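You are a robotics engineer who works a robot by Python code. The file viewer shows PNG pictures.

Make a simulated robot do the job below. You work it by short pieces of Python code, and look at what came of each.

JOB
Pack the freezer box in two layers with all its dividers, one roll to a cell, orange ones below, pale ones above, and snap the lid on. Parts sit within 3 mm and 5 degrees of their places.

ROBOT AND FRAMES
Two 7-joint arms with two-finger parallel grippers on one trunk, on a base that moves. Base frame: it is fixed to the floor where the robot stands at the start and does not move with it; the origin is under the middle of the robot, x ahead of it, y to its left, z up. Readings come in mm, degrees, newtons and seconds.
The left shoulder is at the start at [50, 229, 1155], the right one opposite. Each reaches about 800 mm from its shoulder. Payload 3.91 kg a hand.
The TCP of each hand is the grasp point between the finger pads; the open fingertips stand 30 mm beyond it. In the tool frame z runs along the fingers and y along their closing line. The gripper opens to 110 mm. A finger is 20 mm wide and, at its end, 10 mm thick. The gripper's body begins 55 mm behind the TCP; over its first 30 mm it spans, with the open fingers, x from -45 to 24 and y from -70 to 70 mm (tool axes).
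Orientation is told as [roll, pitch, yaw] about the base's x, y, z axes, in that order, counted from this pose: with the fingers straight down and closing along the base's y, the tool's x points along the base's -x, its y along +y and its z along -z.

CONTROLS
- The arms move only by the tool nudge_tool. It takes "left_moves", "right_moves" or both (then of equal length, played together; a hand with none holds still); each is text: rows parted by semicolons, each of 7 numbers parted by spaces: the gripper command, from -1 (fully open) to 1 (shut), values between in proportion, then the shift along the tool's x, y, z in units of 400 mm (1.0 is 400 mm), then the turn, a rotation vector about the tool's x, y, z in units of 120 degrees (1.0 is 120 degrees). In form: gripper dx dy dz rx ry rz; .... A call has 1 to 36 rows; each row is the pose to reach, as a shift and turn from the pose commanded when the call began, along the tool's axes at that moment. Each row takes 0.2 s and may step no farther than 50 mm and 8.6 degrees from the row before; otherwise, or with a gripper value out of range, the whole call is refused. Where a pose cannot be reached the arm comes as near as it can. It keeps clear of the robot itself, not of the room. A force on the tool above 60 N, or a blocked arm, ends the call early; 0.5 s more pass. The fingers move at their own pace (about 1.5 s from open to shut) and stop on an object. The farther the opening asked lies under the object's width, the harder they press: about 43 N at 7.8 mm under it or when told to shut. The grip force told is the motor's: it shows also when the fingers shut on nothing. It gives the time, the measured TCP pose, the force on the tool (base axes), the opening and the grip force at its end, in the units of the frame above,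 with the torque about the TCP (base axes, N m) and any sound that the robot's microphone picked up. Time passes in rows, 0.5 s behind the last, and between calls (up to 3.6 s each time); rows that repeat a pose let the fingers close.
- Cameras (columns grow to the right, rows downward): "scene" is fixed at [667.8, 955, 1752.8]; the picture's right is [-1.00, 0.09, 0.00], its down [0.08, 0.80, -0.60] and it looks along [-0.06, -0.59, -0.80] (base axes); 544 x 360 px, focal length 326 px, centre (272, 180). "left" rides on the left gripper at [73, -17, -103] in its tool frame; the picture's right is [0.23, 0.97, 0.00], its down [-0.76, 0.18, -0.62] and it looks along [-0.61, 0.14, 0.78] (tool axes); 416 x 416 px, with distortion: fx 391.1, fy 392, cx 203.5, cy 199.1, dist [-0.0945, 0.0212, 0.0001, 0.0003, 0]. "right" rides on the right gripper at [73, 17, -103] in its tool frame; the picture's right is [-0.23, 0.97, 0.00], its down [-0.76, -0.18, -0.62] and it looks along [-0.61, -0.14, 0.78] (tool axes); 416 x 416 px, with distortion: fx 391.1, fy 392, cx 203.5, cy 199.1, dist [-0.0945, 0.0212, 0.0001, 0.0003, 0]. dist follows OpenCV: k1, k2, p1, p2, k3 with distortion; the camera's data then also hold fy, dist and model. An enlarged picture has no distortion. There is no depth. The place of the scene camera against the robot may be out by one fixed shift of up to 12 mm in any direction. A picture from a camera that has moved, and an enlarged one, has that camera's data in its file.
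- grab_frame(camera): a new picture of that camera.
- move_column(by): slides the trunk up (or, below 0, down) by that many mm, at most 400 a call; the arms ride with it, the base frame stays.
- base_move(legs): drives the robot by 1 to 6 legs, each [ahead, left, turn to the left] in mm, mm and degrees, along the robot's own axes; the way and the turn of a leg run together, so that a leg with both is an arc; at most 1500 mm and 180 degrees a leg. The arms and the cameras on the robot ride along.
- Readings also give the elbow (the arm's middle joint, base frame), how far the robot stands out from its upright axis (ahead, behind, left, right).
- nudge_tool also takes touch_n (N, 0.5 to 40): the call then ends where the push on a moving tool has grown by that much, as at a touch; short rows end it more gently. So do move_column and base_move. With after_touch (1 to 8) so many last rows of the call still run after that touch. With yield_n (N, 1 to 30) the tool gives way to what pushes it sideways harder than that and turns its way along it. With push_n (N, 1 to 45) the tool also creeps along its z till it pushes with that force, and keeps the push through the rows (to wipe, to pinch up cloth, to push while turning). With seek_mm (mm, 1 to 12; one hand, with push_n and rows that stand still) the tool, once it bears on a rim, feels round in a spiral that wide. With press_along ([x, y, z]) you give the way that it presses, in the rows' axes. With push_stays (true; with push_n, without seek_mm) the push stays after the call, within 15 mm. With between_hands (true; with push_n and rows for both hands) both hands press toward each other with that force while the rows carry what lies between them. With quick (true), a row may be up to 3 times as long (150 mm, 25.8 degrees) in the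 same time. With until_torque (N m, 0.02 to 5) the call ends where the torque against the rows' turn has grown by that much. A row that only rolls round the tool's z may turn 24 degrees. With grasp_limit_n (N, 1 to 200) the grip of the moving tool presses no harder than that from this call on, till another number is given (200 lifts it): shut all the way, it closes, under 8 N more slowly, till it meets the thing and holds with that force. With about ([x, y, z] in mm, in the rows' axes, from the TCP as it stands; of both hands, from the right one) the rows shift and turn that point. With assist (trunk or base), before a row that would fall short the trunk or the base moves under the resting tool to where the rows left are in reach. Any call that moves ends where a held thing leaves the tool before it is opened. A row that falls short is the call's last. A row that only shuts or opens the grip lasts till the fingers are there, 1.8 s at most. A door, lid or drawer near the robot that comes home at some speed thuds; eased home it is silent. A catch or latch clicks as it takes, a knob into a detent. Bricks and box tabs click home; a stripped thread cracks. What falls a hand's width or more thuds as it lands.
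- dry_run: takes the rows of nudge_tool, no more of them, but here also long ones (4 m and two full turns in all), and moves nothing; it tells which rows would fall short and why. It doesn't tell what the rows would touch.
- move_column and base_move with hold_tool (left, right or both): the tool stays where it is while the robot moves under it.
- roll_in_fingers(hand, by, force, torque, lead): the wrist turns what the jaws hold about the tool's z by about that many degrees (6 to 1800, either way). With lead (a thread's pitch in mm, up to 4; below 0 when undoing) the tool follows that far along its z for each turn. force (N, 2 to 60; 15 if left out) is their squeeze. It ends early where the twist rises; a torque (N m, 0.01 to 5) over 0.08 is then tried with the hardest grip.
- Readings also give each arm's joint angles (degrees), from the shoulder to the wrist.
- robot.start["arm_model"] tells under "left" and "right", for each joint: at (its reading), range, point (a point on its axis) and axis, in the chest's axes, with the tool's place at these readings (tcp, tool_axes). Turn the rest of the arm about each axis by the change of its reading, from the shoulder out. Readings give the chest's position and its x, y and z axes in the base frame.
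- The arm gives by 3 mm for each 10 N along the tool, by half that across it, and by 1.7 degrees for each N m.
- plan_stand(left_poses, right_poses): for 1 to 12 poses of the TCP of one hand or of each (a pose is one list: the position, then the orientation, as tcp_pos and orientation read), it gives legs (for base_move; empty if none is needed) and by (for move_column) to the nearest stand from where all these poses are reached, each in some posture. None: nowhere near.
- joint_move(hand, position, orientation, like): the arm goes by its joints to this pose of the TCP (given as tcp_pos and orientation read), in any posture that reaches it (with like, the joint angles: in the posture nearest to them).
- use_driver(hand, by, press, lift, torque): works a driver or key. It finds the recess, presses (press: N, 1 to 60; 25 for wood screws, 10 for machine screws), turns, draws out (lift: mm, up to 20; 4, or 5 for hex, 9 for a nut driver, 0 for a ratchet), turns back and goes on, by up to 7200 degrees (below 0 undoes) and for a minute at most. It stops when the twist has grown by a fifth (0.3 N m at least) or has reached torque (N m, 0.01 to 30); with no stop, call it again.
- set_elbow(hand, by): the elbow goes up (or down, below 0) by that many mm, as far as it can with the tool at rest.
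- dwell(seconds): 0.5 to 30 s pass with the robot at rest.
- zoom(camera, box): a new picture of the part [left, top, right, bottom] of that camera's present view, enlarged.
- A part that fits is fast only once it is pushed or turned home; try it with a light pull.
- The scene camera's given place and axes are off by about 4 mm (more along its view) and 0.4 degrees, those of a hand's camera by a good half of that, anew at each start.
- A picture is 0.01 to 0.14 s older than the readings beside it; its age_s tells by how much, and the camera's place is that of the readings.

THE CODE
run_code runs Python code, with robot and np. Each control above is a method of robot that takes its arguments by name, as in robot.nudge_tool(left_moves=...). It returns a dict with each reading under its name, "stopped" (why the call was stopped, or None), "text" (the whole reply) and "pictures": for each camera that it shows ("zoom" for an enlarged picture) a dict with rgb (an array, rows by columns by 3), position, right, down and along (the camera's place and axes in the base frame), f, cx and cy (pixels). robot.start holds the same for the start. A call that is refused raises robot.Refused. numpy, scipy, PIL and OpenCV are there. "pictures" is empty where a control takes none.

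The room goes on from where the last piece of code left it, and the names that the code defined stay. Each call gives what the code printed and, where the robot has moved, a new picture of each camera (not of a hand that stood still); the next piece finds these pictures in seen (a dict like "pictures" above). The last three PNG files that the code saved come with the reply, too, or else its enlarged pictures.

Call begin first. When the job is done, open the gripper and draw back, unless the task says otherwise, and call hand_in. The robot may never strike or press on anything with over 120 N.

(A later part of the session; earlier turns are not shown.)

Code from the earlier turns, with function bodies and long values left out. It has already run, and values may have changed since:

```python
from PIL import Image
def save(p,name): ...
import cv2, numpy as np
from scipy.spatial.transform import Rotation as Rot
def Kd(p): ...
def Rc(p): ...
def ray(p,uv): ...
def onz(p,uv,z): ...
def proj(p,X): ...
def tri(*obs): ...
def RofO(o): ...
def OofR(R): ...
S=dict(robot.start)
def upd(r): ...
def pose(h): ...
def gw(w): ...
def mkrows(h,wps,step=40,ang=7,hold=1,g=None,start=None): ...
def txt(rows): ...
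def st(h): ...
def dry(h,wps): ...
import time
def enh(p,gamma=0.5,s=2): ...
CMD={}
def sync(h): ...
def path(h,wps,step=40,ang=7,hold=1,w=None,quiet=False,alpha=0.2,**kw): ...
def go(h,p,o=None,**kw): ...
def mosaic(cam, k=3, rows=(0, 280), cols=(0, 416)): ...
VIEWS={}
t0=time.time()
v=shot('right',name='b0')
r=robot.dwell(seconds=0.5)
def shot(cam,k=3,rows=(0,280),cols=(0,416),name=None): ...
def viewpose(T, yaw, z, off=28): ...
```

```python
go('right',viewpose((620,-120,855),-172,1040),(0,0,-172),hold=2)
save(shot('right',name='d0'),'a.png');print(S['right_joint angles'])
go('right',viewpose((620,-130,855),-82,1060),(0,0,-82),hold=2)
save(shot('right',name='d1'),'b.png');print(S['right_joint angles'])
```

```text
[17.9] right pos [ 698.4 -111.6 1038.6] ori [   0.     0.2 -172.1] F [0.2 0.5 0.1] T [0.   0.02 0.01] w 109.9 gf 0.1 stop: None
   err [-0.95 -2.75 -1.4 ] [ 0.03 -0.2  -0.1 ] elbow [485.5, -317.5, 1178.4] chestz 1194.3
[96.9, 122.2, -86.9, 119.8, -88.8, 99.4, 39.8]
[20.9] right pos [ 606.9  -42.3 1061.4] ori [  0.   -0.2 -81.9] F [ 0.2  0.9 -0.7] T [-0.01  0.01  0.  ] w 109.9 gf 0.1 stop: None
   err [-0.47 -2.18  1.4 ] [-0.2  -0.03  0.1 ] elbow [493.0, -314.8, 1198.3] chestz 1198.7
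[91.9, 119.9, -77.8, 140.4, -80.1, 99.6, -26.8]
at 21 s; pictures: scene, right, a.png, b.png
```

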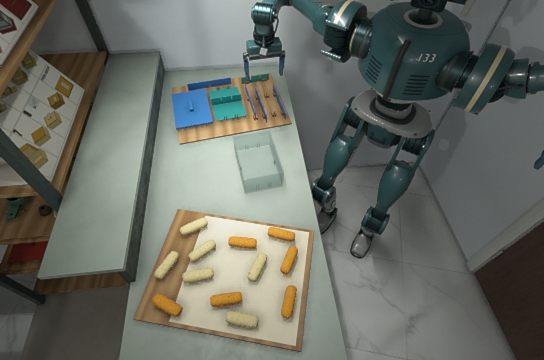

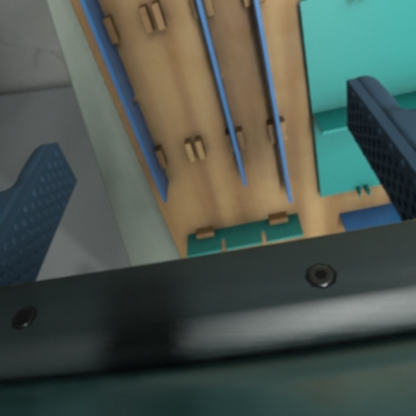

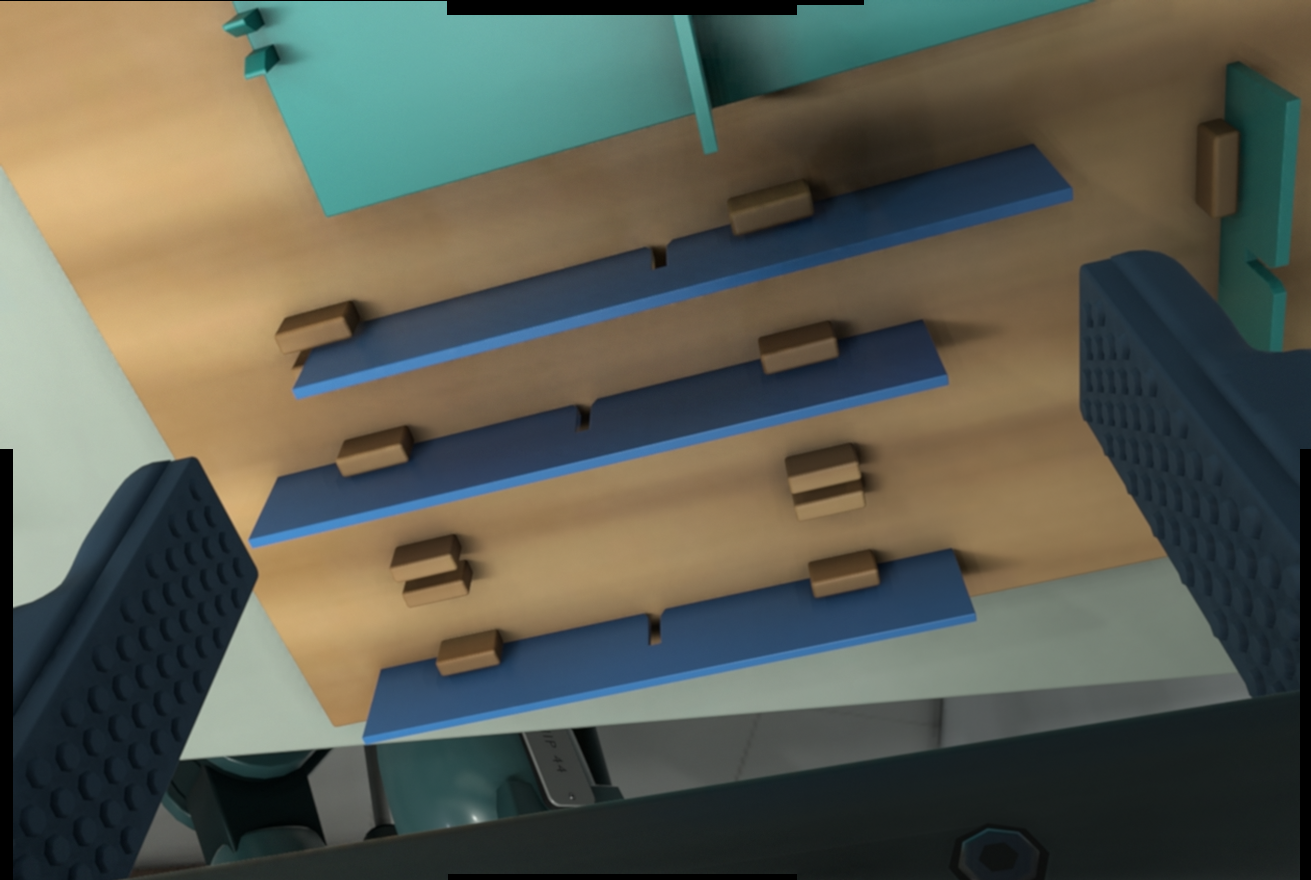

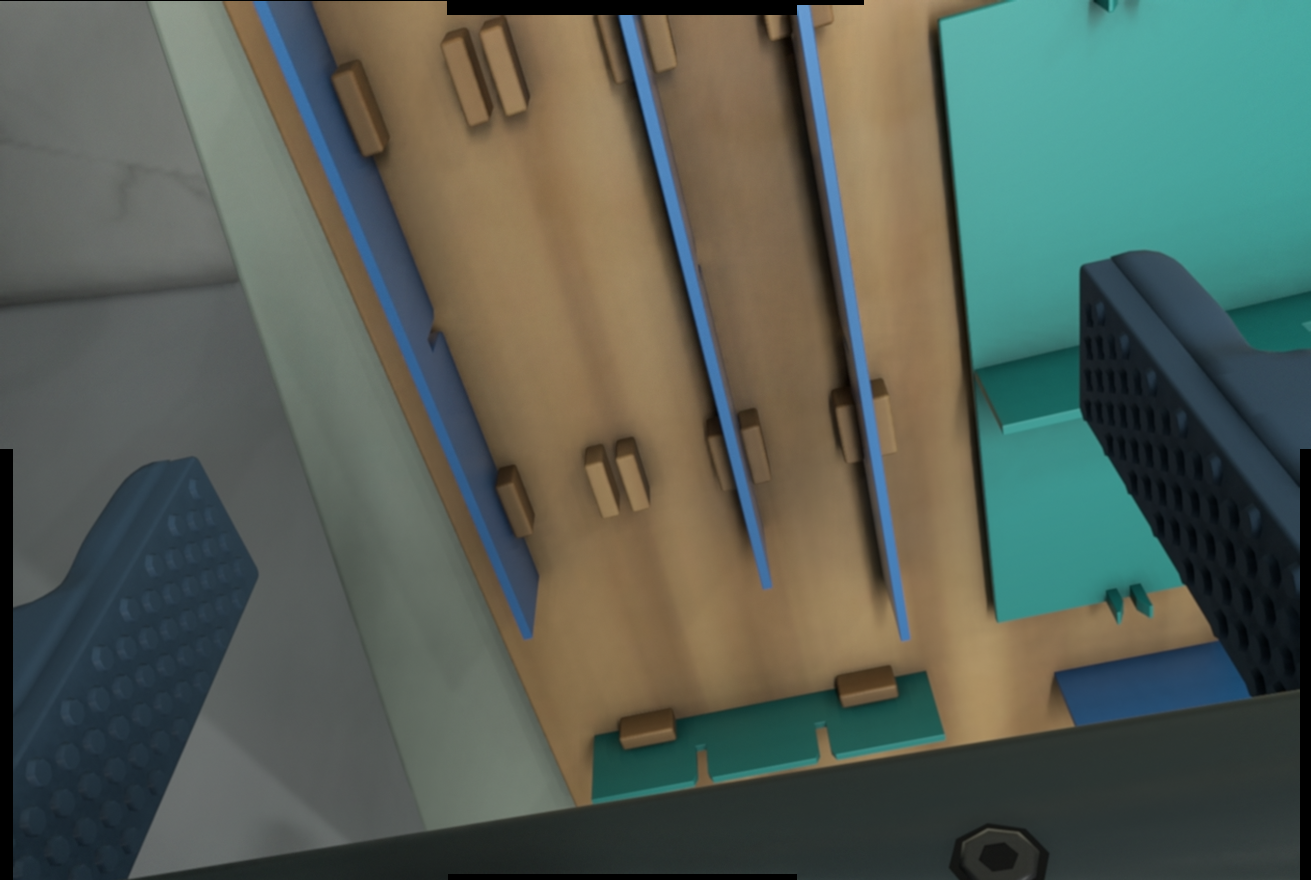

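```python
go('right',viewpose((770,-170,855),-82,1080),(0,0,-82),hold=2)
save(shot('right',name='d2'),'a.png');print(S['right_joint angles'])
go('right',viewpose((770,-190,855),8,1060),(0,0,8),hold=2)
save(shot('right',name='d3'),'b.png');print(S['right_joint angles'])
```

```text
[22.3] right pos [ 757.9  -69.5 1080.4] ori [ -0.1  -0.1 -82. ] F [-0.2  1.1 -0.2] T [ 0.   -0.03  0.  ] w 109.9 gf 0.1 stop: None
   err [2.01 0.09 0.4 ] [-0.11  0.09 -0.  ] elbow [553.1, -279.5, 1199.6] chestz 1193.9
[88.5, 107.2, -74.9, 106.2, -85.7, 103.1, -48.3]
[25.4] right pos [ 680.7 -202.2 1062.1] ori [-0.1 -0.3  8.2] F [ 0.4 -0.2  0.1] T [-0.03 -0.02 -0.01] w 109.9 gf 0.1 stop: None
   err [0.58 0.43 2.1 ] [-0.06 -0.31  0.2 ] elbow [415.7, -331.0, 1209.3] chestz 1193.5
[86.9, 135.4, -78.1, 115.2, -83.9, 97.6, -157.5]
at 25 s; pictures: scene, right, a.png, b.png
```

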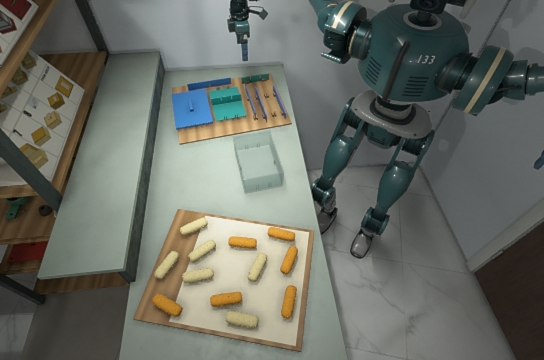

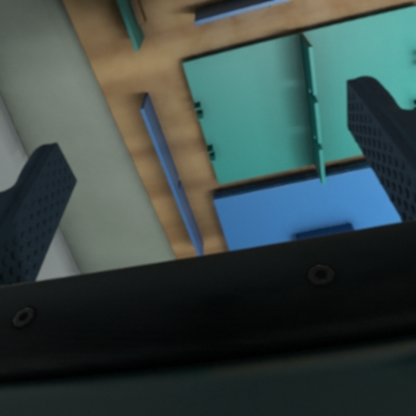

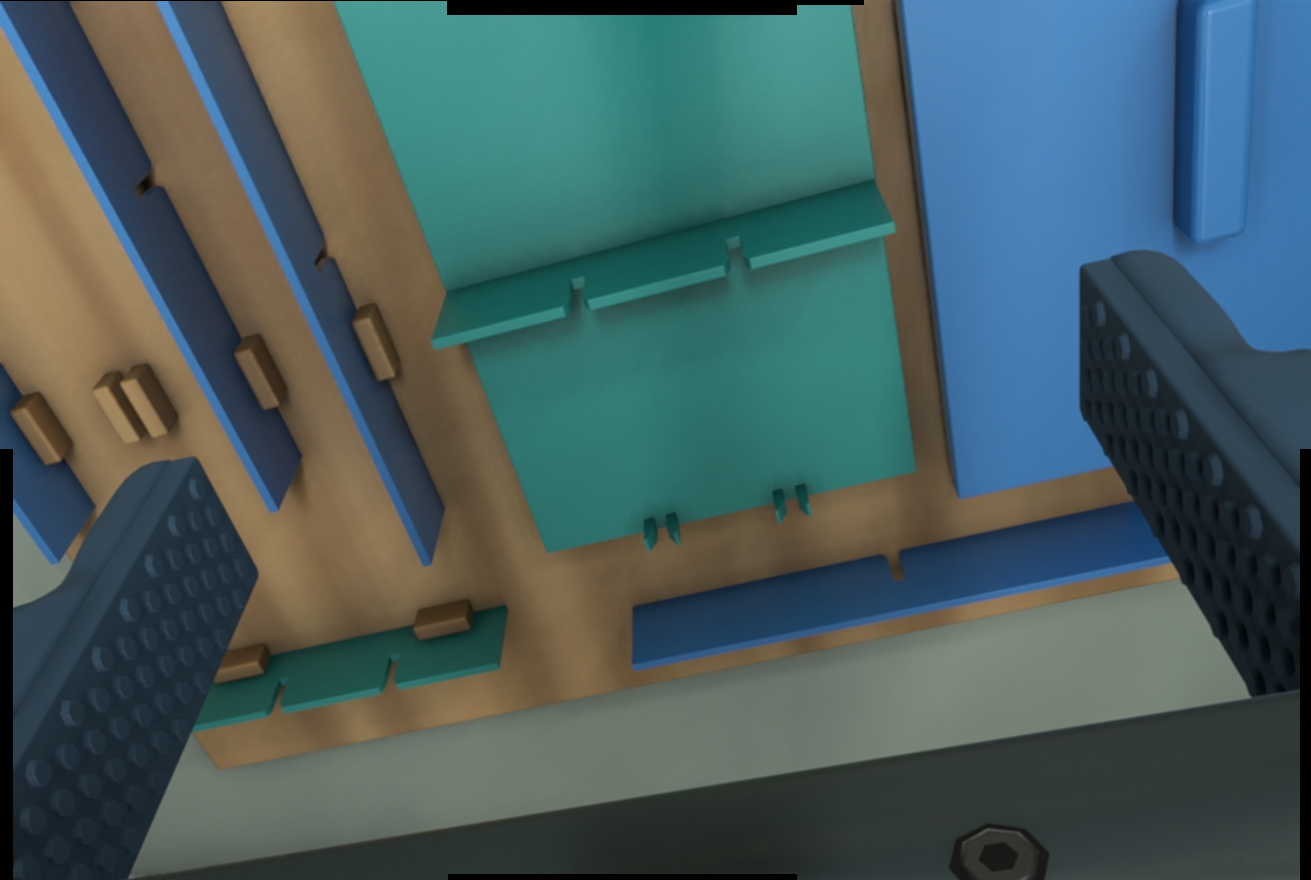

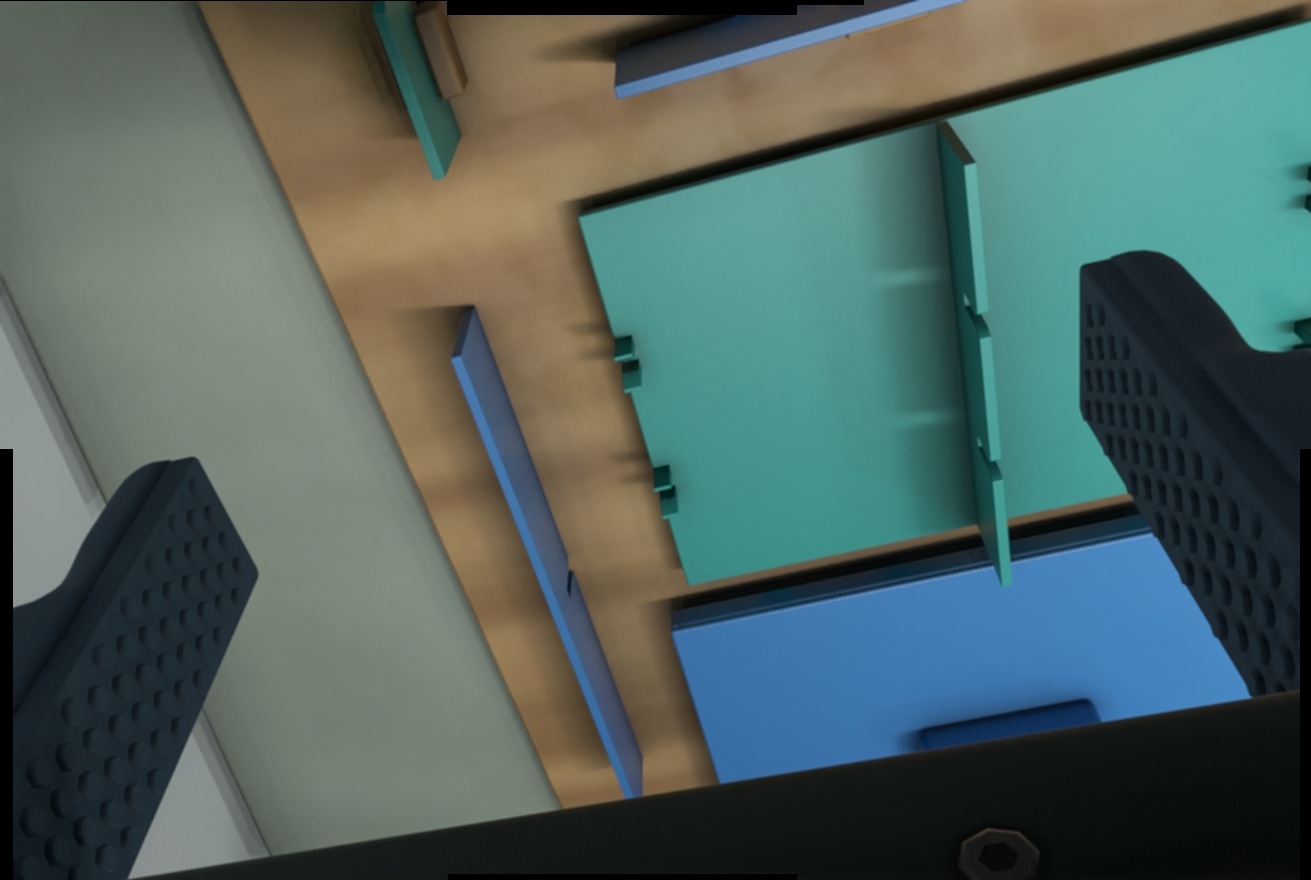

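```python
for n,v in VIEWS.items():
    p,R=v['meas'];print(n,R.T@(v['raw']['position']-p),np.round(np.degrees(Rot.from_matrix(R.T@Rc(v['raw'])).as_rotvec()),2))
OBS={'d0':dict(t_mp=(327,215),tw_m=(711,152),b1p=(296,394),b1m=(1072,193),b2p=(252,542),b2m=(947,380),b3p=(365,739),b3m=(975,617),gp=(1292,99),b1b=(1032,144),b2b=(922,320),b3b=(951,549)),
'd1':dict(b3m=(528,638),b2m=(767,588),b1m=(905,639),t_mp=(941,19),t_mm=(999,621),tw_m=(1003,430),gp=(944,737),b3b=(539,575),b0b=(1056,673),gb=(927,673)),
'd2':dict(b3m=(55,561),b2m=(275,510),b1m=(427,564),t_mm=(548,552),t_pm=(915,470),tw_m=(433,344),tw_p=(894,228),gp=(499,665),b0m=(633,667),b0b=(633,606),lid=(959,497),gb=(507,606),b3b=(94,507),b2b=(301,456),b1b=(444,509)),
'd3':dict(gp=(440,178),gb=(461,137),b1m=(617,92),t_mm=(580,217),t_pm=(689,584),tw_m=(970,163),tw_p=(1006,585),b0m=(458,357),b0b=(475,306),lid=(673,632))}
names=sorted({k for o in OBS.values() for k in o})
for k in names:
    ob=[(VIEWS[n],o[k]) for n,o in OBS.items() if k in o]
    if len(ob)>1: print(k,*tri(*ob))
```

```text
b0 [  73.14   17.73 -103.61] [-27.32 -34.58  98.68]
b1 [  74.31   17.53 -105.32] [-27.48 -34.51  98.83]
b2 [  73.92   15.63 -103.04] [-27.43 -34.43  98.92]
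d0 [  73.23   15.46 -103.15] [-27.41 -34.54  98.7 ]
d1 [  76.27   19.39 -103.77] [-27.54 -34.33  98.7 ]
d2 [  75.34   17.2  -103.76] [-27.54 -34.55  98.67]
d3 [  72.14   18.48 -103.11] [-27.49 -34.44  98.77]
b0b [ 739.74 -251.9   846.64] [1.45 1.32 0.91]
b0m [ 738.99 -253.26  879.3 ] [0.67 0.67]
b1b [ 679.65 -202.82  848.25] [1.06 1.06]
b1m [ 678.23 -204.56  878.1 ] [0.75 0.98 1.42 1.03]
b2b [ 635.99 -179.48  846.15] [0.97 0.97]
b2m [ 635.76 -178.95  879.99] [0.61 0.24 0.82]
b3b [ 561.99 -191.64  847.85] [0.87 0.73 1.44]
b3m [ 560.67 -192.03  879.63] [0.7  0.31 0.98]
gb [ 693.83 -247.73  846.6 ] [1.16 0.98 0.67]
gp [ 693.89 -248.69  877.99] [1.09 0.78 1.12 1.05]
lid [ 848.64 -203.77  864.46] [0.83 0.83]
t_mm [ 713.8  -218.4   856.25] [1.53 1.25 0.82]
t_mp [682.04 -31.33 856.1 ] [0.32 0.32]
t_pm [ 835.72 -197.48  856.19] [0.74 0.74]
tw_m [ 697.67 -125.08  889.38] [0.82 1.02 1.31 1.16]
tw_p [ 819.21 -104.73  889.58] [0.75 0.75]
at 25 s; pictures: none, as the robot has not moved
```

```python
from scipy.optimize import least_squares
MN={'right':(np.array([73.,17,-103]),None),'left':(np.array([73.,-17,-103]),None)}
rvs=np.mean([Rot.from_matrix(v['meas'][1].T@Rc(v['raw'])).as_rotvec() for v in VIEWS.values()],0)
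MN['right']=(np.array([73.,17,-103]),Rot.from_rotvec(rvs).as_matrix());print(MN['right'][1].T)
for n,v in VIEWS.items():
    p,R=v['cmd'];print(n,R.T@(v['raw']['position']-p),np.round(np.degrees(Rot.from_matrix(R.T@Rc(v['raw'])).as_rotvec()),2))
def pj(v,c,Rm,X):
    Y=(np.atleast_2d(X)-c)@Rm
    return np.c_[v['f']*Y[:,0]/Y[:,2]+v['cx'],v['f']*Y[:,1]/Y[:,2]+v['cy']]
def toolraw(v):
    Rm=Rc(v['raw']);m=MN[v['cam']];R=Rm@m[1].T
    return np.array(v['raw']['position'])-R@m[0],R
def ba(src,sp=0.8,sr=0.15):
    vs=list(OBS);nm=[k for k in names if sum(k in o for o in OBS.values())>1]
    X0=np.array([tri(*[(VIEWS[n],o[k]) for n,o in OBS.items() if k in o])[0] for k in nm])
    def f(x):
        m=x[:6];d=x[6:6+6*len(vs)].reshape(-1,6);X=x[6+6*len(vs):].reshape(-1,3)
        res=[m[:3]/2.5,m[3:]/0.3,(d[:,:3]/sp).ravel(),(d[:,3:]/sr).ravel()]
        for i,n in enumerate(vs):
            v=VIEWS[n];p,R=toolraw(v) if src=='raw' else v[src]
            p=p+d[i,:3];R=Rot.from_rotvec(np.radians(d[i,3:])).as_matrix()@R
            c=p+R@(MN['right'][0]+m[:3]);Rm=R@Rot.from_rotvec(np.radians(m[3:])).as_matrix()@MN['right'][1]
            ks=[k for k in OBS[n] if k in nm]
            res.append(((pj(v,c,Rm,X[[nm.index(k) for k in ks]])-np.array([OBS[n][k] for k in ks]))/1.0).ravel())
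        return np.concatenate(res)
    s=least_squares(f,np.r_[np.zeros(6+6*len(vs)),X0.ravel()])
    print(src,'cost',s.cost,'mount',s.x[:6]);print(s.x[6:6+6*len(vs)].reshape(-1,6))
    return dict(zip(nm,s.x[6+6*len(vs):].reshape(-1,3)))
for src in ('meas','cmd','raw'): PT=ba(src)
for k,x in PT.items(): print(k,x)
```

```text
[[-0.23  0.97 -0.  ]
 [-0.76 -0.18 -0.62]
 [-0.61 -0.14  0.78]]
b0 [  73.98   16.97 -101.84] [-27.45 -34.44  98.92]
b1 [  74.47   18.03 -105.06] [-27.4  -34.75  98.66]
b2 [  74.24   17.44 -104.61] [-27.25 -34.37  99.1 ]
d0 [  71.86   17.64 -102.23] [-27.25 -34.45  98.8 ]
d1 [  74.91   18.67 -104.67] [-27.7  -34.42  98.6 ]
d2 [  75.32   18.95 -103.95] [-27.56 -34.67  98.62]
d3 [  72.11   18.7  -104.46] [-27.68 -34.62  98.56]
meas cost 8.085743561150451 mount [-0.41  0.6  -0.   -0.02 -0.01 -0.15]
[[-0.28 -0.19  0.09 -0.01  0.01 -0.09]
 [ 0.41  0.56 -0.31  0.03  0.01  0.08]
 [-0.3  -0.14  0.42 -0.03  0.01  0.05]
 [ 0.17 -0.23 -0.19  0.    0.01 -0.01]]
cmd cost 10.254962360767536 mount [-1.72  2.64  0.    0.15 -0.    0.07]
[[-0.13 -0.39 -0.97  0.02 -0.05 -0.15]
 [ 0.04 -0.    0.31 -0.06  0.04  0.07]
 [-0.22  0.31  0.15  0.04  0.02  0.03]
 [ 0.31  0.08  0.5   0.03 -0.03  0.02]]
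raw cost 8.299342554894558 mount [-0.68  0.66  0.02 -0.03  0.01  0.08]
[[ 0.32  0.05  0.41 -0.02 -0.02 -0.09]
 [-0.61 -0.32 -0.45 -0.04  0.12 -0.  ]
 [ 0.35 -0.12 -0.01  0.04 -0.06  0.03]
 [-0.06  0.39  0.05  0.04 -0.01  0.03]]
b0b [ 739.9  -251.37  847.22]
b0m [ 739.79 -252.38  879.8 ]
b1b [ 680.06 -203.52  847.96]
b1m [ 678.48 -204.29  878.97]
b2b [ 636.65 -179.83  846.47]
b2m [ 635.65 -179.87  879.25]
b3b [ 561.83 -192.4   847.17]
b3m [ 560.6  -192.69  879.18]
gb [ 694.06 -247.07  847.24]
gp [ 694.   -248.19  878.88]
lid [ 849.07 -202.98  865.43]
t_mm [ 714.03 -217.88  856.9 ]
t_mp [681.86 -32.09 855.97]
t_pm [ 836.21 -196.7   857.18]
tw_m [ 697.91 -125.12  890.12]
tw_p [ 819.71 -104.27  890.72]
at 25 s; pictures: none, as the robot has not moved
```

```python
MD={'right':np.array([-0.5,0.6,0,0,0,0.]),'left':np.zeros(6)}
def toolest(v):
    p1,R1=v['meas'];p2,R2=toolraw(v)
    return (p1+p2)/2,R1@Rot.from_rotvec(Rot.from_matrix(R1.T@R2).as_rotvec()/2).as_matrix()
def camof(v,d=None):
    p,R=v.get('tool') or toolest(v)
    if d is not None:
        p=p+d[:3];R=Rot.from_rotvec(np.radians(d[3:])).as_matrix()@R
    m=MD[v['cam']];M=MN[v['cam']]
    return p+R@(M[0]+m[:3]),R@Rot.from_rotvec(np.radians(m[3:])).as_matrix()@M[1]
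def fix(v):
    c,Rm=camof(v);v['position']=c;v['right'],v['down'],v['along']=Rm.T;return v
for v in VIEWS.values(): fix(v)
def crop(v,uv,r=60,s=4,stretch=True):
    M=np.array([[s,0,s*(r-uv[0])],[0,s,s*(r-uv[1])]],float)
    im=cv2.warpAffine(v['rgb'],M,(int(2*r*s),int(2*r*s)),flags=cv2.INTER_CUBIC).astype(float)
    if stretch:
        lo,hi=np.percentile(im,0.5),np.percentile(im,99.5);im=(im-lo)/(hi-lo+1e-6)*235+10
    return np.clip(im,0,255).astype(np.uint8)
Image.fromarray(np.vstack([np.hstack([crop(VIEWS['b0'],(795,585),50),crop(VIEWS['b0'],(250,365),50),crop(VIEWS['b0'],(375,405),50)]),
 np.hstack([crop(VIEWS['b1'],(712,660),50),crop(VIEWS['b1'],(320,175),50),crop(VIEWS['b2'],(1095,630),50)])])).save('a.png')
print(tri((VIEWS['b0'],(217,366)),(VIEWS['b2'],(1118,642))))
print(tri((VIEWS['b0'],(452,812)),(VIEWS['b2'],(1118,115))))
print(tri((VIEWS['b0'],(1298,103)),(VIEWS['b2'],(395,771)),(VIEWS['b1'],(303,168))))
```

```text
(array([604.27, 118.25, 916.  ]), array([0.12, 0.12]))
(array([731.63, 137.87, 914.64]), array([0.55, 0.55]))
(array([575.22, 309.72, 915.85]), array([0.87, 0.89, 0.67]))
at 25 s; pictures: a.png
```

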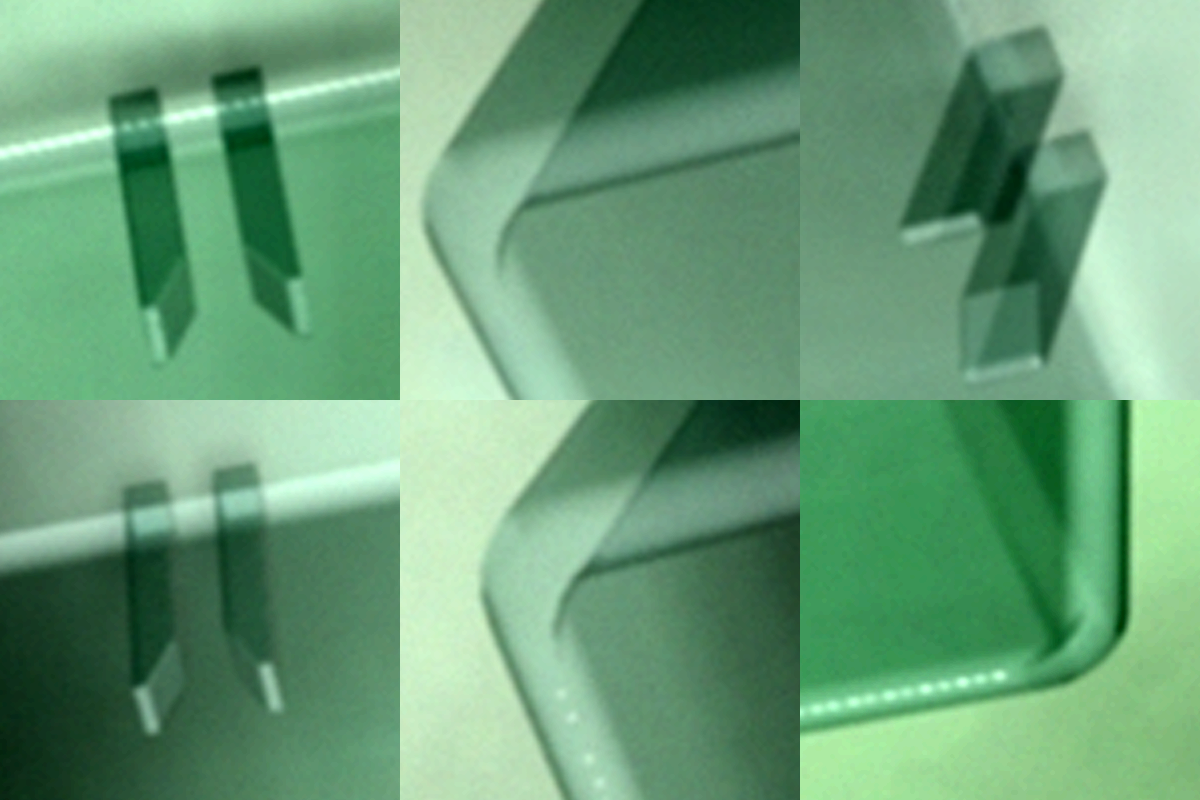

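```python
from scipy.ndimage import map_coordinates, gaussian_filter, gaussian_filter1d
def Rz(d): return Rot.from_euler('z',d,degrees=True).as_matrix()
def fingermask(v):
    g=v['rgb'].astype(float)
    return None
def samples(segs,c,n_mm=4):
    # segs: (A,B,r,n); returns points and directions
    P=[];D=[];I=[]
    for i,(A,B,r,n) in enumerate(segs):
        t=(np.arange(n)+.5)/n;X=A+np.outer(t,B-A);d=(B-A)/np.linalg.norm(B-A)
        if r:
            nn=np.cross(d,X-c);nn/=np.linalg.norm(nn,axis=1)[:,None];nn*=np.sign(nn[:,2:3]);X=X+r*nn
        P.append(X);D.append(np.tile(d,(n,1)));I+= [i]*n
    return np.vstack(P),np.vstack(D),np.array(I)
def smooth(v):
    if 'sm' not in v: v['sm']=gaussian_filter(v['rgb'].astype(np.float32),(0.8,0.8,0))
    return v['sm']
def measure(v,uv,tn,w,mode,thr):
    im=smooth(v);H,W=im.shape[:2];nn=np.c_[-tn[:,1],tn[:,0]]
    s=np.arange(-w-4,w+4.01,0.5);a=np.arange(-4,5,2.)
    Q=uv[:,None,None,:]+s[None,:,None,None]*nn[:,None,None,:]+a[None,None,:,None]*tn[:,None,None,:]
    pr=np.stack([map_coordinates(im[...,c],[Q[...,1],Q[...,0]],order=1,mode='nearest').mean(2) for c in range(3)],-1)
    if mode=='grad': g=np.linalg.norm(gaussian_filter1d(pr,1.5,axis=1,order=1),axis=2)*2
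    else: g=gaussian_filter1d(pr.mean(2),2.5,axis=1,order=2)*12
    g2=g*np.exp(-0.5*(s/(w*1.3))**2);g2[:,np.abs(s)>w]=-1
    k=g2.argmax(1);r=np.arange(len(k));y0,y1,y2=g[r,k-1],g[r,k],g[r,k+1]
    off=s[k]+0.5*np.clip(0.5*(y0-y2)/(y0-2*y1+y2-1e-9),-1,1)
    ok=(y1>thr)&(np.abs(s[k])<w-0.2)&(uv[:,0]>w+18)&(uv[:,0]<W-w-18)&(uv[:,1]>w+18)&(uv[:,1]<H-w-18)
    if 'mask' in v: ok&=~v['mask'][np.clip(uv[:,1].astype(int),0,H-1),np.clip(uv[:,0].astype(int),0,W-1)]
    return uv+off[:,None]*nn,nn,ok
def gmask(v,extra=None):
    # pixels hidden by the own fingers and gripper body
    m=MD[v['cam']];M=MN[v['cam']];c=M[0]+m[:3];Rm=Rot.from_rotvec(np.radians(m[3:])).as_matrix()@M[1]
    mk=np.zeros(v['rgb'].shape[:2],np.uint8);h=v['width']/2
    def hull(P): cv2.fillConvexPoly(mk,cv2.convexHull(pj(v,c,Rm,np.array(P,float)).astype(np.int32)),1)
    for sg in (-1,1):
        hull([(x,sg*(h+y),z) for x in(-11,11) for y,z in((0,31),(11,31),(0,-55),(16,-55))])
        hull([(x,sg*(h+y),z) for x in(-11,12) for y,z in((0,0),(30,-5),(0,-55),(40,-55))])
    hull([(x,y,z) for x in(-20,25) for y in(-70,70) for z in(-54,-70)])
    v['mask']=cv2.dilate(mk,np.ones((13,13),np.uint8))>0
def efit(vs,segfun,x0,sx,ws=(12,6,4,3),mode='grad',thr=1.5,sp=0.55,sr=0.1,verbose=True):
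    # segfun(x,cam_pos)->segs ; per-view tool pose corrections are fitted too
    x0=np.array(x0,float);sx=np.array(sx,float);nx=len(x0);y=np.r_[x0,np.zeros(6*len(vs))]
    for v in vs:
        if 'mask' not in v: gmask(v)
    for w in ws:
        ms=[];cs=[]
        for i,v in enumerate(vs):
            c,Rm=camof(v,y[nx+6*i:nx+6*i+6]);P,D,I=samples(segfun(y[:nx],c),c);cs.append(c)
            uv=pj(v,c,Rm,P);tn=pj(v,c,Rm,P+D*0.5)-uv;tn/=np.linalg.norm(tn,axis=1)[:,None]
            q,nn,ok=measure(v,uv,tn,w,mode,thr);ok&=((P-c)@Rm[:,2]>20);ms.append((q,nn,ok))
        def f(y,raw=False):
            res=[(y[:nx]-x0)/sx];rr=[]
            for i,v in enumerate(vs):
                d=y[nx+6*i:nx+6*i+6];c,Rm=camof(v,d);P,D,I=samples(segfun(y[:nx],cs[i]),c);q,nn,ok=ms[i]
                e=((pj(v,c,Rm,P)-q)*nn).sum(1)[ok];rr.append(e);k=max(0.7,w/5)
                res+=[d[:3]/sp,d[3:]/sr,np.sign(e)*k*np.sqrt(np.log1p((e/k)**2))/1.5]
            return rr if raw else np.concatenate(res)
        s=least_squares(f,y,max_nfev=15,x_scale=np.r_[np.minimum(sx,1),np.tile([1,1,1,.2,.2,.2],len(vs))]);y=s.x
    rr=f(y,True)
    for i,v in enumerate(vs):
        v['d']=y[nx+6*i:nx+6*i+6];v['ms']=ms[i]
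        if verbose: print('  view n',len(rr[i]),'inl',int((abs(rr[i])<1).sum()),'med',round(float(np.median(abs(rr[i]))),2) if len(rr[i]) else None,'d',v['d'])
    return y[:nx]
def overlay(v,segs,d=None,ms=True,im=None,col=(255,0,0)):
    im=v['rgb'].copy() if im is None else im
    c,Rm=camof(v,v.get('d') if d is None else d);P,D,I=samples(segs,c)
    for u in pj(v,c,Rm,P):
        if np.all(np.abs(u)<5000): cv2.circle(im,(int(round(u[0]*8)),int(round(u[1]*8))),10,col,-1,cv2.LINE_AA,3)
    return im
def boxsegs(x,c=None):
    cx,cy,yaw,z,a,b,r=x;R=Rz(yaw);o=np.array([cx,cy,z]);T=lambda u,w:o+R@np.array([u,w,0]);m=7
    return [(T(-a,-b+m),T(-a,b-m),r,40),(T(a,-b+m),T(a,b-m),r,40),(T(-a+m,-b),T(a-m,-b),r,28),(T(-a+m,b),T(a-m,b),r,28)]
bv=[VIEWS[n] for n in('b0','b1','b2')]
BX=efit(bv,boxsegs,[653.4,223.8,8.6,915,64.7,97.2,2],[5,5,2,5,3,3,0.3],mode='ridge',thr=0.8);print(BX)
Image.fromarray(overlay(bv[2],boxsegs(BX))).save('a.png')
```

```text
view n 68 inl 68 med 0.1 d [ 0.03  0.03 -0.03 -0.02 -0.03 -0.  ]
  view n 96 inl 96 med 0.09 d [ 0.18  0.22  0.05  0.01 -0.03 -0.03]
  view n 109 inl 103 med 0.09 d [-0.21 -0.26 -0.02  0.01  0.04  0.05]
[653.12 223.93   8.75 914.91  65.26  97.66   1.93]
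at 25 s; pictures: a.png
```

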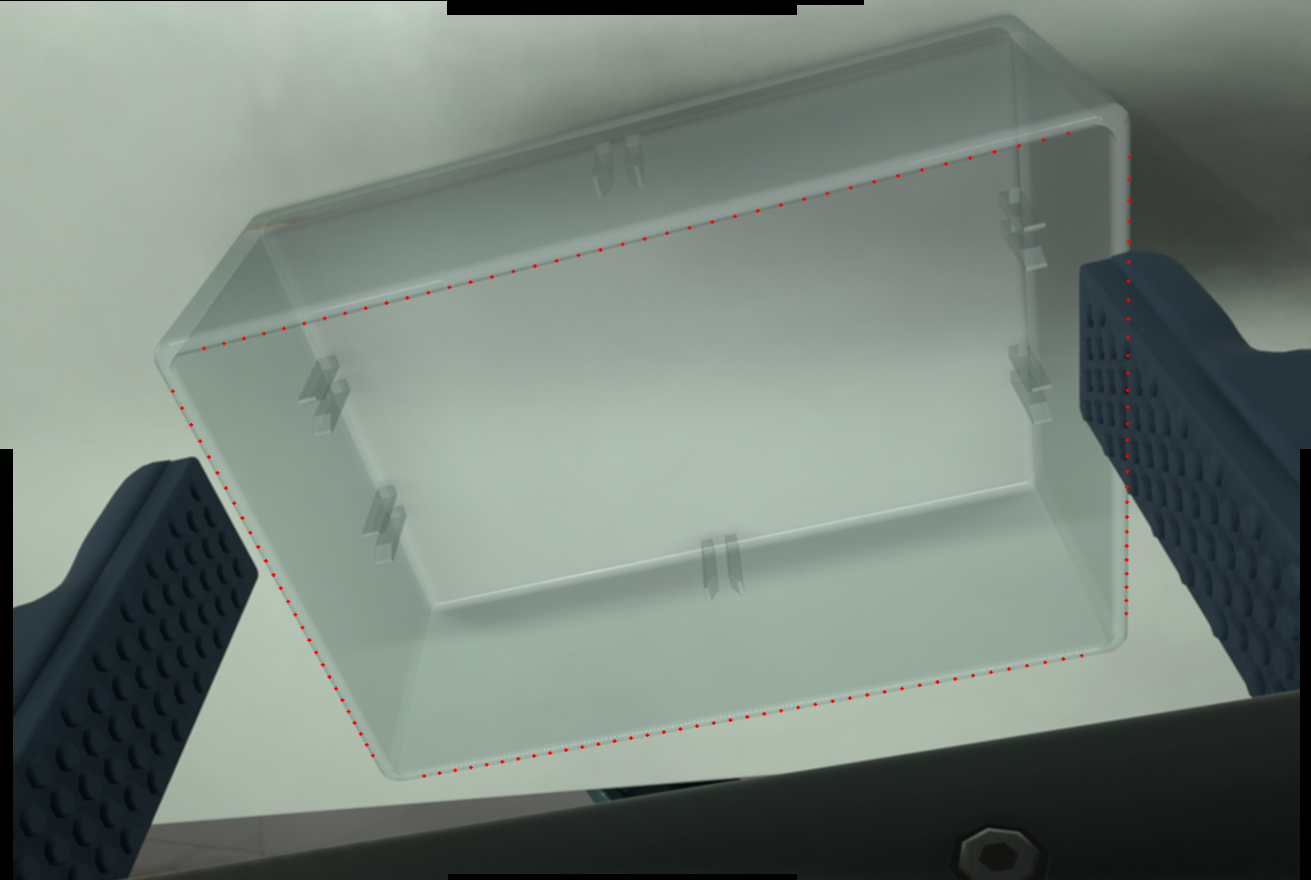

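```python
def cub(o,R,hx,hy,z0,z1,c,dens=5,bottom=True):
    # visible edges of a cuboid: local x half hx, y half hy, z from z0 to z1
    cl=R.T@(c-o);T=lambda *a:o+R@np.array(a,float);segs=[]
    vis={('x',1):cl[0]>hx,('x',-1):cl[0]<-hx,('y',1):cl[1]>hy,('y',-1):cl[1]<-hy}
    N=lambda l:max(1,int(round(l/dens)))
    e=1.0
    for s in(1,-1):
        segs.append((T(-hx+e,s*hy,z1),T(hx-e,s*hy,z1),0,NN(2*hx,dens)))
        segs.append((T(s*hx,-hy+min(e,hy/2),z1),T(s*hx,hy-min(e,hy/2),z1),0,NN(2*hy,dens)))
        if bottom and vis[('y',s)]: segs.append((T(-hx+e,s*hy,z0),T(hx-e,s*hy,z0),0,NN(2*hx,dens*1.5)))
        if bottom and vis[('x',s)] and hy>5: segs.append((T(s*hx,-hy+e,z0),T(s*hx,hy-e,z0),0,NN(2*hy,dens*1.5)))
    if z1-z0>8:
      for s in(1,-1):
        for t in(1,-1):
            if vis[('x',s)] or vis[('y',t)]: segs.append((T(s*hx,t*hy,z0+3),T(s*hx,t*hy,z1-2),0,6))
    return segs
def NN(l,dens):
    # fixed counts by size class, so that they do not change during a fit
    l=3.5 if l<10 else 124 if l<160 else 190
    return max(1,int(round(l/dens)))
def fixvis(fun):
    return fun
dv=[VIEWS[n] for n in('d0','d1','d2','d3')]
def allsegs(x,c):
    zb,Hh,L,t,Lg=x[:5];segs=[]
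    for i in range(5):
        cx,cy,yaw=x[5+3*i:8+3*i];c0=X0[5+3*i:8+3*i]
        o=np.array([cx,cy,zb]);R=Rz(yaw)
        # visibility from the start values
        cc=o+R@(Rz(c0[2]).T@(c-np.array([c0[0],c0[1],X0[0]])))
        segs+=cub(o,R,(L if i<4 else Lg)/2,t/2,0,Hh,cc)
    cx,cy,yaw,zt,a,b,hw=x[20:27];o=np.array([cx,cy,zt]);R=Rz(yaw)
    segs+=cub(o,R,a,b,-3,0,c,bottom=False)
    cc=o+R@(Rz(X0[22]).T@(c-np.array([X0[20],X0[21],X0[23]])))
    segs+=cub(o,R,a,t/2,0,hw,cc)
    return segs
def ctr(p,yaw,L): return [p[0]+L/2*np.cos(np.radians(yaw)),p[1]+L/2*np.sin(np.radians(yaw)),yaw]
ini=[]
for k in ('b1','b2','b3'):
    a=onz(VIEWS['d0'],OBS['d0'][k+'p'],879.3);b=onz(VIEWS['d0'],OBS['d0'][k+'m'],879.3);print(k,a,b,np.linalg.norm(a-b))
    ini+=[*(a+b)[:2]/2,np.degrees(np.arctan2(*(a-b)[[1,0]]))]
a=onz(VIEWS['d3'],(458,357),879.5);b=onz(VIEWS['d3'],(634,796),879.5);y0=np.degrees(np.arctan2(*(b-a)[[1,0]]));print(a,b,y0)
ini=ctr(a,y0,188)+ini
a=onz(VIEWS['d1'],(592,801),879.3);b=onz(VIEWS['d1'],(944,737),879.3);print(a,b,np.linalg.norm(a-b))
ini+=[*(a+b)[:2]/2,np.degrees(np.arctan2(*(b-a)[[1,0]]))]
X0=np.array([847,32.3,188,3.5,123.5]+ini+[759,-114.6,9.8,856.6,62,94.3,33.5]);print(X0)
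XD=efit(dv,allsegs,X0,[2,2,3,.5,3]+[3,3,2]*5+[3,3,2,2,2,2,2],ws=(6,4,3,2),thr=2.5)
print(XD[:5]);print(XD[5:20].reshape(5,3));print(XD[20:])
Image.fromarray(overlay(dv[2],allsegs(XD,camof(dv[2])[0]))).save('a.png')
```

```text
b1 [646.38 -21.22 879.3 ] [ 678.72 -205.06  879.3 ] 186.6611186268011
b2 [604.4    2.59 879.3 ] [ 635.68 -180.76  879.3 ] 186.00205059326436
b3 [529.68 -10.45 879.3 ] [ 560.87 -193.8   879.3 ] 185.98070551589365
[ 739.61 -253.92  879.5 ] [ 910.55 -222.83  879.5 ] 10.307542455738517
[ 571.8 -270.   879.3] [ 693.41 -249.47  879.3 ] 123.33203352251566
[ 847.     32.3   188.      3.5   123.5   832.09 -237.1    10.31  662.55 -113.14   99.97  620.04  -89.08   99.68  545.27 -102.13   99.65  632.6
 -259.74    9.58  759.   -114.6     9.8   856.6    62.     94.3    33.5 ]
  view n 414 inl 400 med 0.12 d [-0.11 -0.48  0.35  0.04  0.11  0.02]
  view n 383 inl 351 med 0.16 d [-0.11  0.15 -0.25 -0.04 -0.03  0.01]
  view n 494 inl 474 med 0.1 d [ 0.41 -0.1   0.03 -0.04  0.03  0.03]
  view n 327 inl 314 med 0.16 d [-0.06  0.52 -0.15  0.03  0.02 -0.03]
[846.67  32.58 187.3    2.94 123.58]
[[ 831.67 -238.01    9.89]
 [ 661.95 -113.26   99.96]
 [ 619.16  -89.1    99.91]
 [ 544.03 -102.26   99.91]
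 [ 632.66 -259.88    9.82]]
[ 758.44 -115.62    9.91  857.17   62.36   94.47   33.05]
at 25 s; pictures: a.png
```

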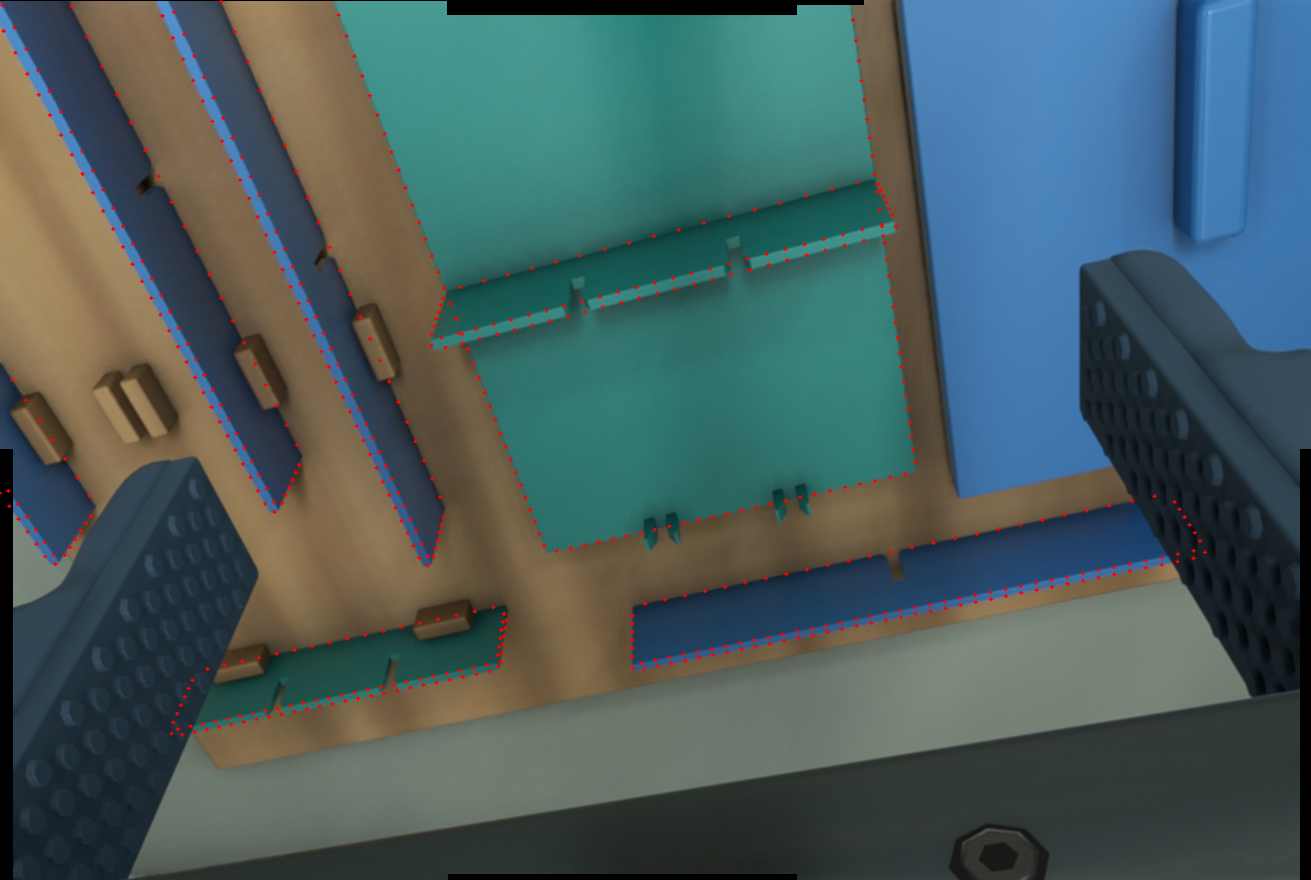

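```python
def cray(v,uv,d=None):
    c,Rm=camof(v,v.get('d') if d is None else d);w=Rm@np.array([(uv[0]-v['cx'])/v['f'],(uv[1]-v['cy'])/v['f'],1]);return c,w/np.linalg.norm(w)
def loc(v,uv,o,yaw,ax,val):
    c,w=cray(v,uv);R=Rz(yaw);c=R.T@(c-o);w=R.T@w;return c+w*(val-c[ax])/w[ax]
to=np.array([XD[20],XD[21],XD[23]])
for uv in [(571,281),(584,278),(726,240),(739,237),(565,309),(587,303),(725,268),(749,262)]: print('tray notch',loc(VIEWS['d2'],uv,to,XD[22],1,1.5))
bo=np.array([BX[0],BX[1],0])
for uv in [(772.5,560),(784.5,557.5),(798.5,553.5),(810,551.5),(782,612),(820,605)]: print('box rib +x',loc(VIEWS['b0'],uv,bo,BX[2],0,63.3-5))
for uv in [(693,632),(704,630),(716,628),(726,626),(823,607),(833,605),(847,603),(857,601),(697,681),(728,676)]: print('box rib -y',loc(VIEWS['b1'],uv,bo,BX[2],1,-95.7+5))
def ctri(*obs):
    A=np.zeros((3,3));b=np.zeros(3);rs=[cray(p,uv) for p,uv in obs]
    for o,v in rs:
        M=np.eye(3)-np.outer(v,v);A+=M;b+=M@o
    X=np.linalg.solve(A,b);return X,np.array([np.linalg.norm(np.cross(X-o,v)) for o,v in rs])
X,e=ctri((VIEWS['b0'],(484,629)),(VIEWS['b1'],(968,592)));print('floor corner',Rz(BX[2]).T@(X-bo),e)
X,e=ctri((VIEWS['b1'],(592,658)),(VIEWS['b2'],(1031,484)));print('floor corner',Rz(BX[2]).T@(X-bo),e)
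v=VIEWS['b2'];m=MD['right'];c=MN['right'][0]+m[:3];Rm=MN['right'][1]
for uv,y in [((195,459),-55),((258,574),-55),((1081,267),55),((1081,416),55)]:
    w=Rm@np.array([(uv[0]-v['cx'])/v['f'],(uv[1]-v['cy'])/v['f'],1]);print('finger',c+w*(y-c[1])/w[1],c+w*(30-c[2])/w[2])
```

```text
tray notch [-23.31   1.5   17.58]
tray notch [-19.6    1.5   17.85]
tray notch [19.95  1.5  17.12]
tray notch [23.47  1.5  17.39]
tray notch [-24.05   1.5   35.6 ]
tray notch [-18.08   1.5   35.36]
tray notch [18.64  1.5  35.62]
tray notch [24.87  1.5  35.71]
box rib +x [ 58.3   -5.35 843.02]
box rib +x [ 58.3   -1.83 843.  ]
box rib +x [ 58.3    2.32 842.44]
box rib +x [ 58.3    5.65 842.61]
box rib +x [ 58.3   -5.02 867.74]
box rib +x [ 58.3    5.41 867.96]
box rib -y [-26.93 -90.7  841.5 ]
box rib -y [-23.22 -90.7  841.54]
box rib -y [-19.18 -90.7  841.68]
box rib -y [-15.81 -90.7  841.62]
box rib -y [ 16.37 -90.7  841.25]
box rib -y [ 19.65 -90.7  841.2 ]
box rib -y [ 24.17 -90.7  841.52]
box rib -y [ 27.43 -90.7  841.47]
box rib -y [-26.44 -90.7  866.2 ]
box rib -y [-16.52 -90.7  866.5 ]
floor corner [ 62.44 -94.75 842.41] [0.01 0.01]
floor corner [-63.16 -94.91 840.74] [0.69 0.69]
finger [ 11.09 -55.    27.43] [  9.89 -56.43  30.  ]
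finger [ -7.63 -55.    27.67] [ -9.06 -56.3   30.  ]
finger [11.17 55.   27.54] [10.01 55.71 30.  ]
finger [-8.35 55.   27.51] [-9.9  55.71 30.  ]
at 25 s; pictures: none, as the robot has not moved
```

```python
for uv in [(1112,258),(1145,252),(1175,262),(1245,347),(1280,352),(1310,350)]:
    w=Rm@np.array([(uv[0]-v['cx'])/v['f'],(uv[1]-v['cy'])/v['f'],1]);print('finger outer',c+w*(11-c[0])/w[0])
TIP=27.5;HD=32.6
def partsegs(kind,o,R,cl):
    # cl: camera position in the part's frame (for visibility only)
    L=187.3 if kind=='blue' else 123.6 if kind=='green' else 124.7
    c=o+R@cl;T=lambda *a:o+R@np.array(a,float)
    segs=[(A,B,r,n*2 if n>8 else n) for A,B,r,n in cub(o,R,L/2,1.47,0,HD if kind!='tray' else 33.05,c)]
    s=1 if cl[1]>0 else -1
    for x0 in ([0] if kind=='blue' else [-21.6,21.6]):
        za,zb=(4,14) if kind=='blue' else (19,29)
        for t in(-1,1): segs.append((T(x0+t*2.0,s*1.47,za),T(x0+t*2.0,s*1.47,zb),0,8))
    if kind=='tray': segs+=cub(o,R,62.36,94.47,-3,0,c,bottom=False)
    return segs
def settool(h,v):
    p,R=toolest(v);d=v['d'];T=(p+d[:3],Rot.from_rotvec(np.radians(d[3:])).as_matrix()@R)
    v['tool']=T;v['d']=np.zeros(6);CMD[h]=T
    return T
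def locpart(v,kind,o,R,ws=(16,8,4,3),sp=1.0,sr=0.15):
    cl=R.T@(camof(v)[0]-o)
    efit([v],lambda x,c:partsegs(kind,o,R,cl),[0],[1],ws=ws,thr=2.5,sp=sp,sr=sr)
    T=settool(v['cam'],v);print('  tool in part frame',R.T@(T[0]-o),'ori',OofR(T[1]))
    return overlay(v,partsegs(kind,o,R,cl))
def locbox(v,ws=(12,6,4,3),sp=0.8,sr=0.12):
    efit([v],lambda x,c:boxsegs(BX),[0],[1],ws=ws,mode='ridge',thr=0.8,sp=sp,sr=sr)
    T=settool(v['cam'],v);print('  tool in box frame',Rz(BX[2]).T@(T[0]-np.array([BX[0],BX[1],0])),'ori',OofR(T[1]))
    return overlay(v,boxsegs(BX))
def half(im,s=0.6): return cv2.resize(im,None,fx=s,fy=s,interpolation=cv2.INTER_AREA)
def out(im,name='a.png',s=0.6): Image.fromarray(half(im,s) if s!=1 else im).save(name)
PARTS={k:(np.array([XD[5+3*i],XD[6+3*i],XD[0]]),XD[7+3*i]) for i,k in enumerate(['b0','b1','b2','b3','green'])}
o,yw=PARTS['green'];yw-=180
dry('right',[((700,-200,1040),(0,0,-80)),((o[0],o[1],1000),(0,0,yw)),((o[0],o[1],888),(0,0,yw))])
```

```text
finger outer [11.   58.73 28.49]
finger outer [11.   62.29 28.2 ]
finger outer [11.   64.17 24.09]
finger outer [11.   63.4   2.82]
finger outer [11.   65.72  0.59]
finger outer [11.   68.12 -0.13]
every row is in reach
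at 25 s; pictures: scene
```

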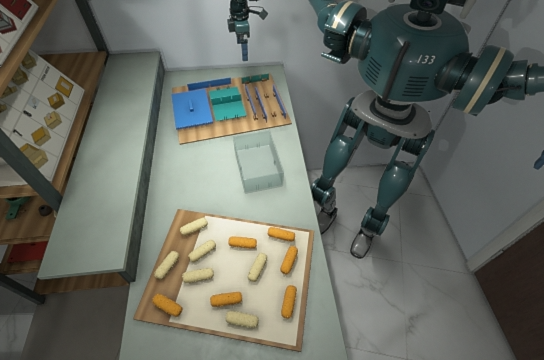

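```python
CMD['right']=toolest(VIEWS['d3'])
path('right',[((700,-200,1040),(0,0,-80)),((o[0]+1.5,o[1],980),(0,0,yw))],w=30,ang=8)
go('right',(o[0]+1.5,o[1],922),(0,0,yw),step=25,hold=2)
v=shot('right',name='g0');out(locpart(v,'green',o,Rz(yw)))
print(S['right_joint angles'])
```

```text
[30.7] right pos [ 634.4 -260.7  977.9] ori [  -0.1   -0.2 -170.5] F [-0.5  0.2 -0.5] T [0.   0.01 0.03] w 29.9 gf 0.2 stop: None
   err [ 0.24 -0.82 -2.1 ] [ 0.07  0.21 -0.32] elbow [362.0, -330.6, 1266.0] chestz 1196.6
[31.7] right pos [ 633.4 -260.4  920.9] ori [  -0.1   -0.2 -170.4] F [ 0.7  0.9 -0.3] T [ 0.   -0.02 -0.02] w 29.9 gf 0.0 stop: None
   err [-0.76 -0.52 -1.1 ] [ 0.06  0.21 -0.22] elbow [380.6, -333.0, 1255.4] chestz 1196.1
  view n 147 inl 119 med 0.23 d [-0.32 -1.11  0.12  0.03  0.03 -0.15]
  tool in part frame [-0.59  0.36 73.57] ori [  -0.19   -0.2  -170.56]
[73.9, 142.2, -106.3, 114.9, -88.8, 61.1, 11.1]
at 32 s; pictures: scene, right, a.png
```

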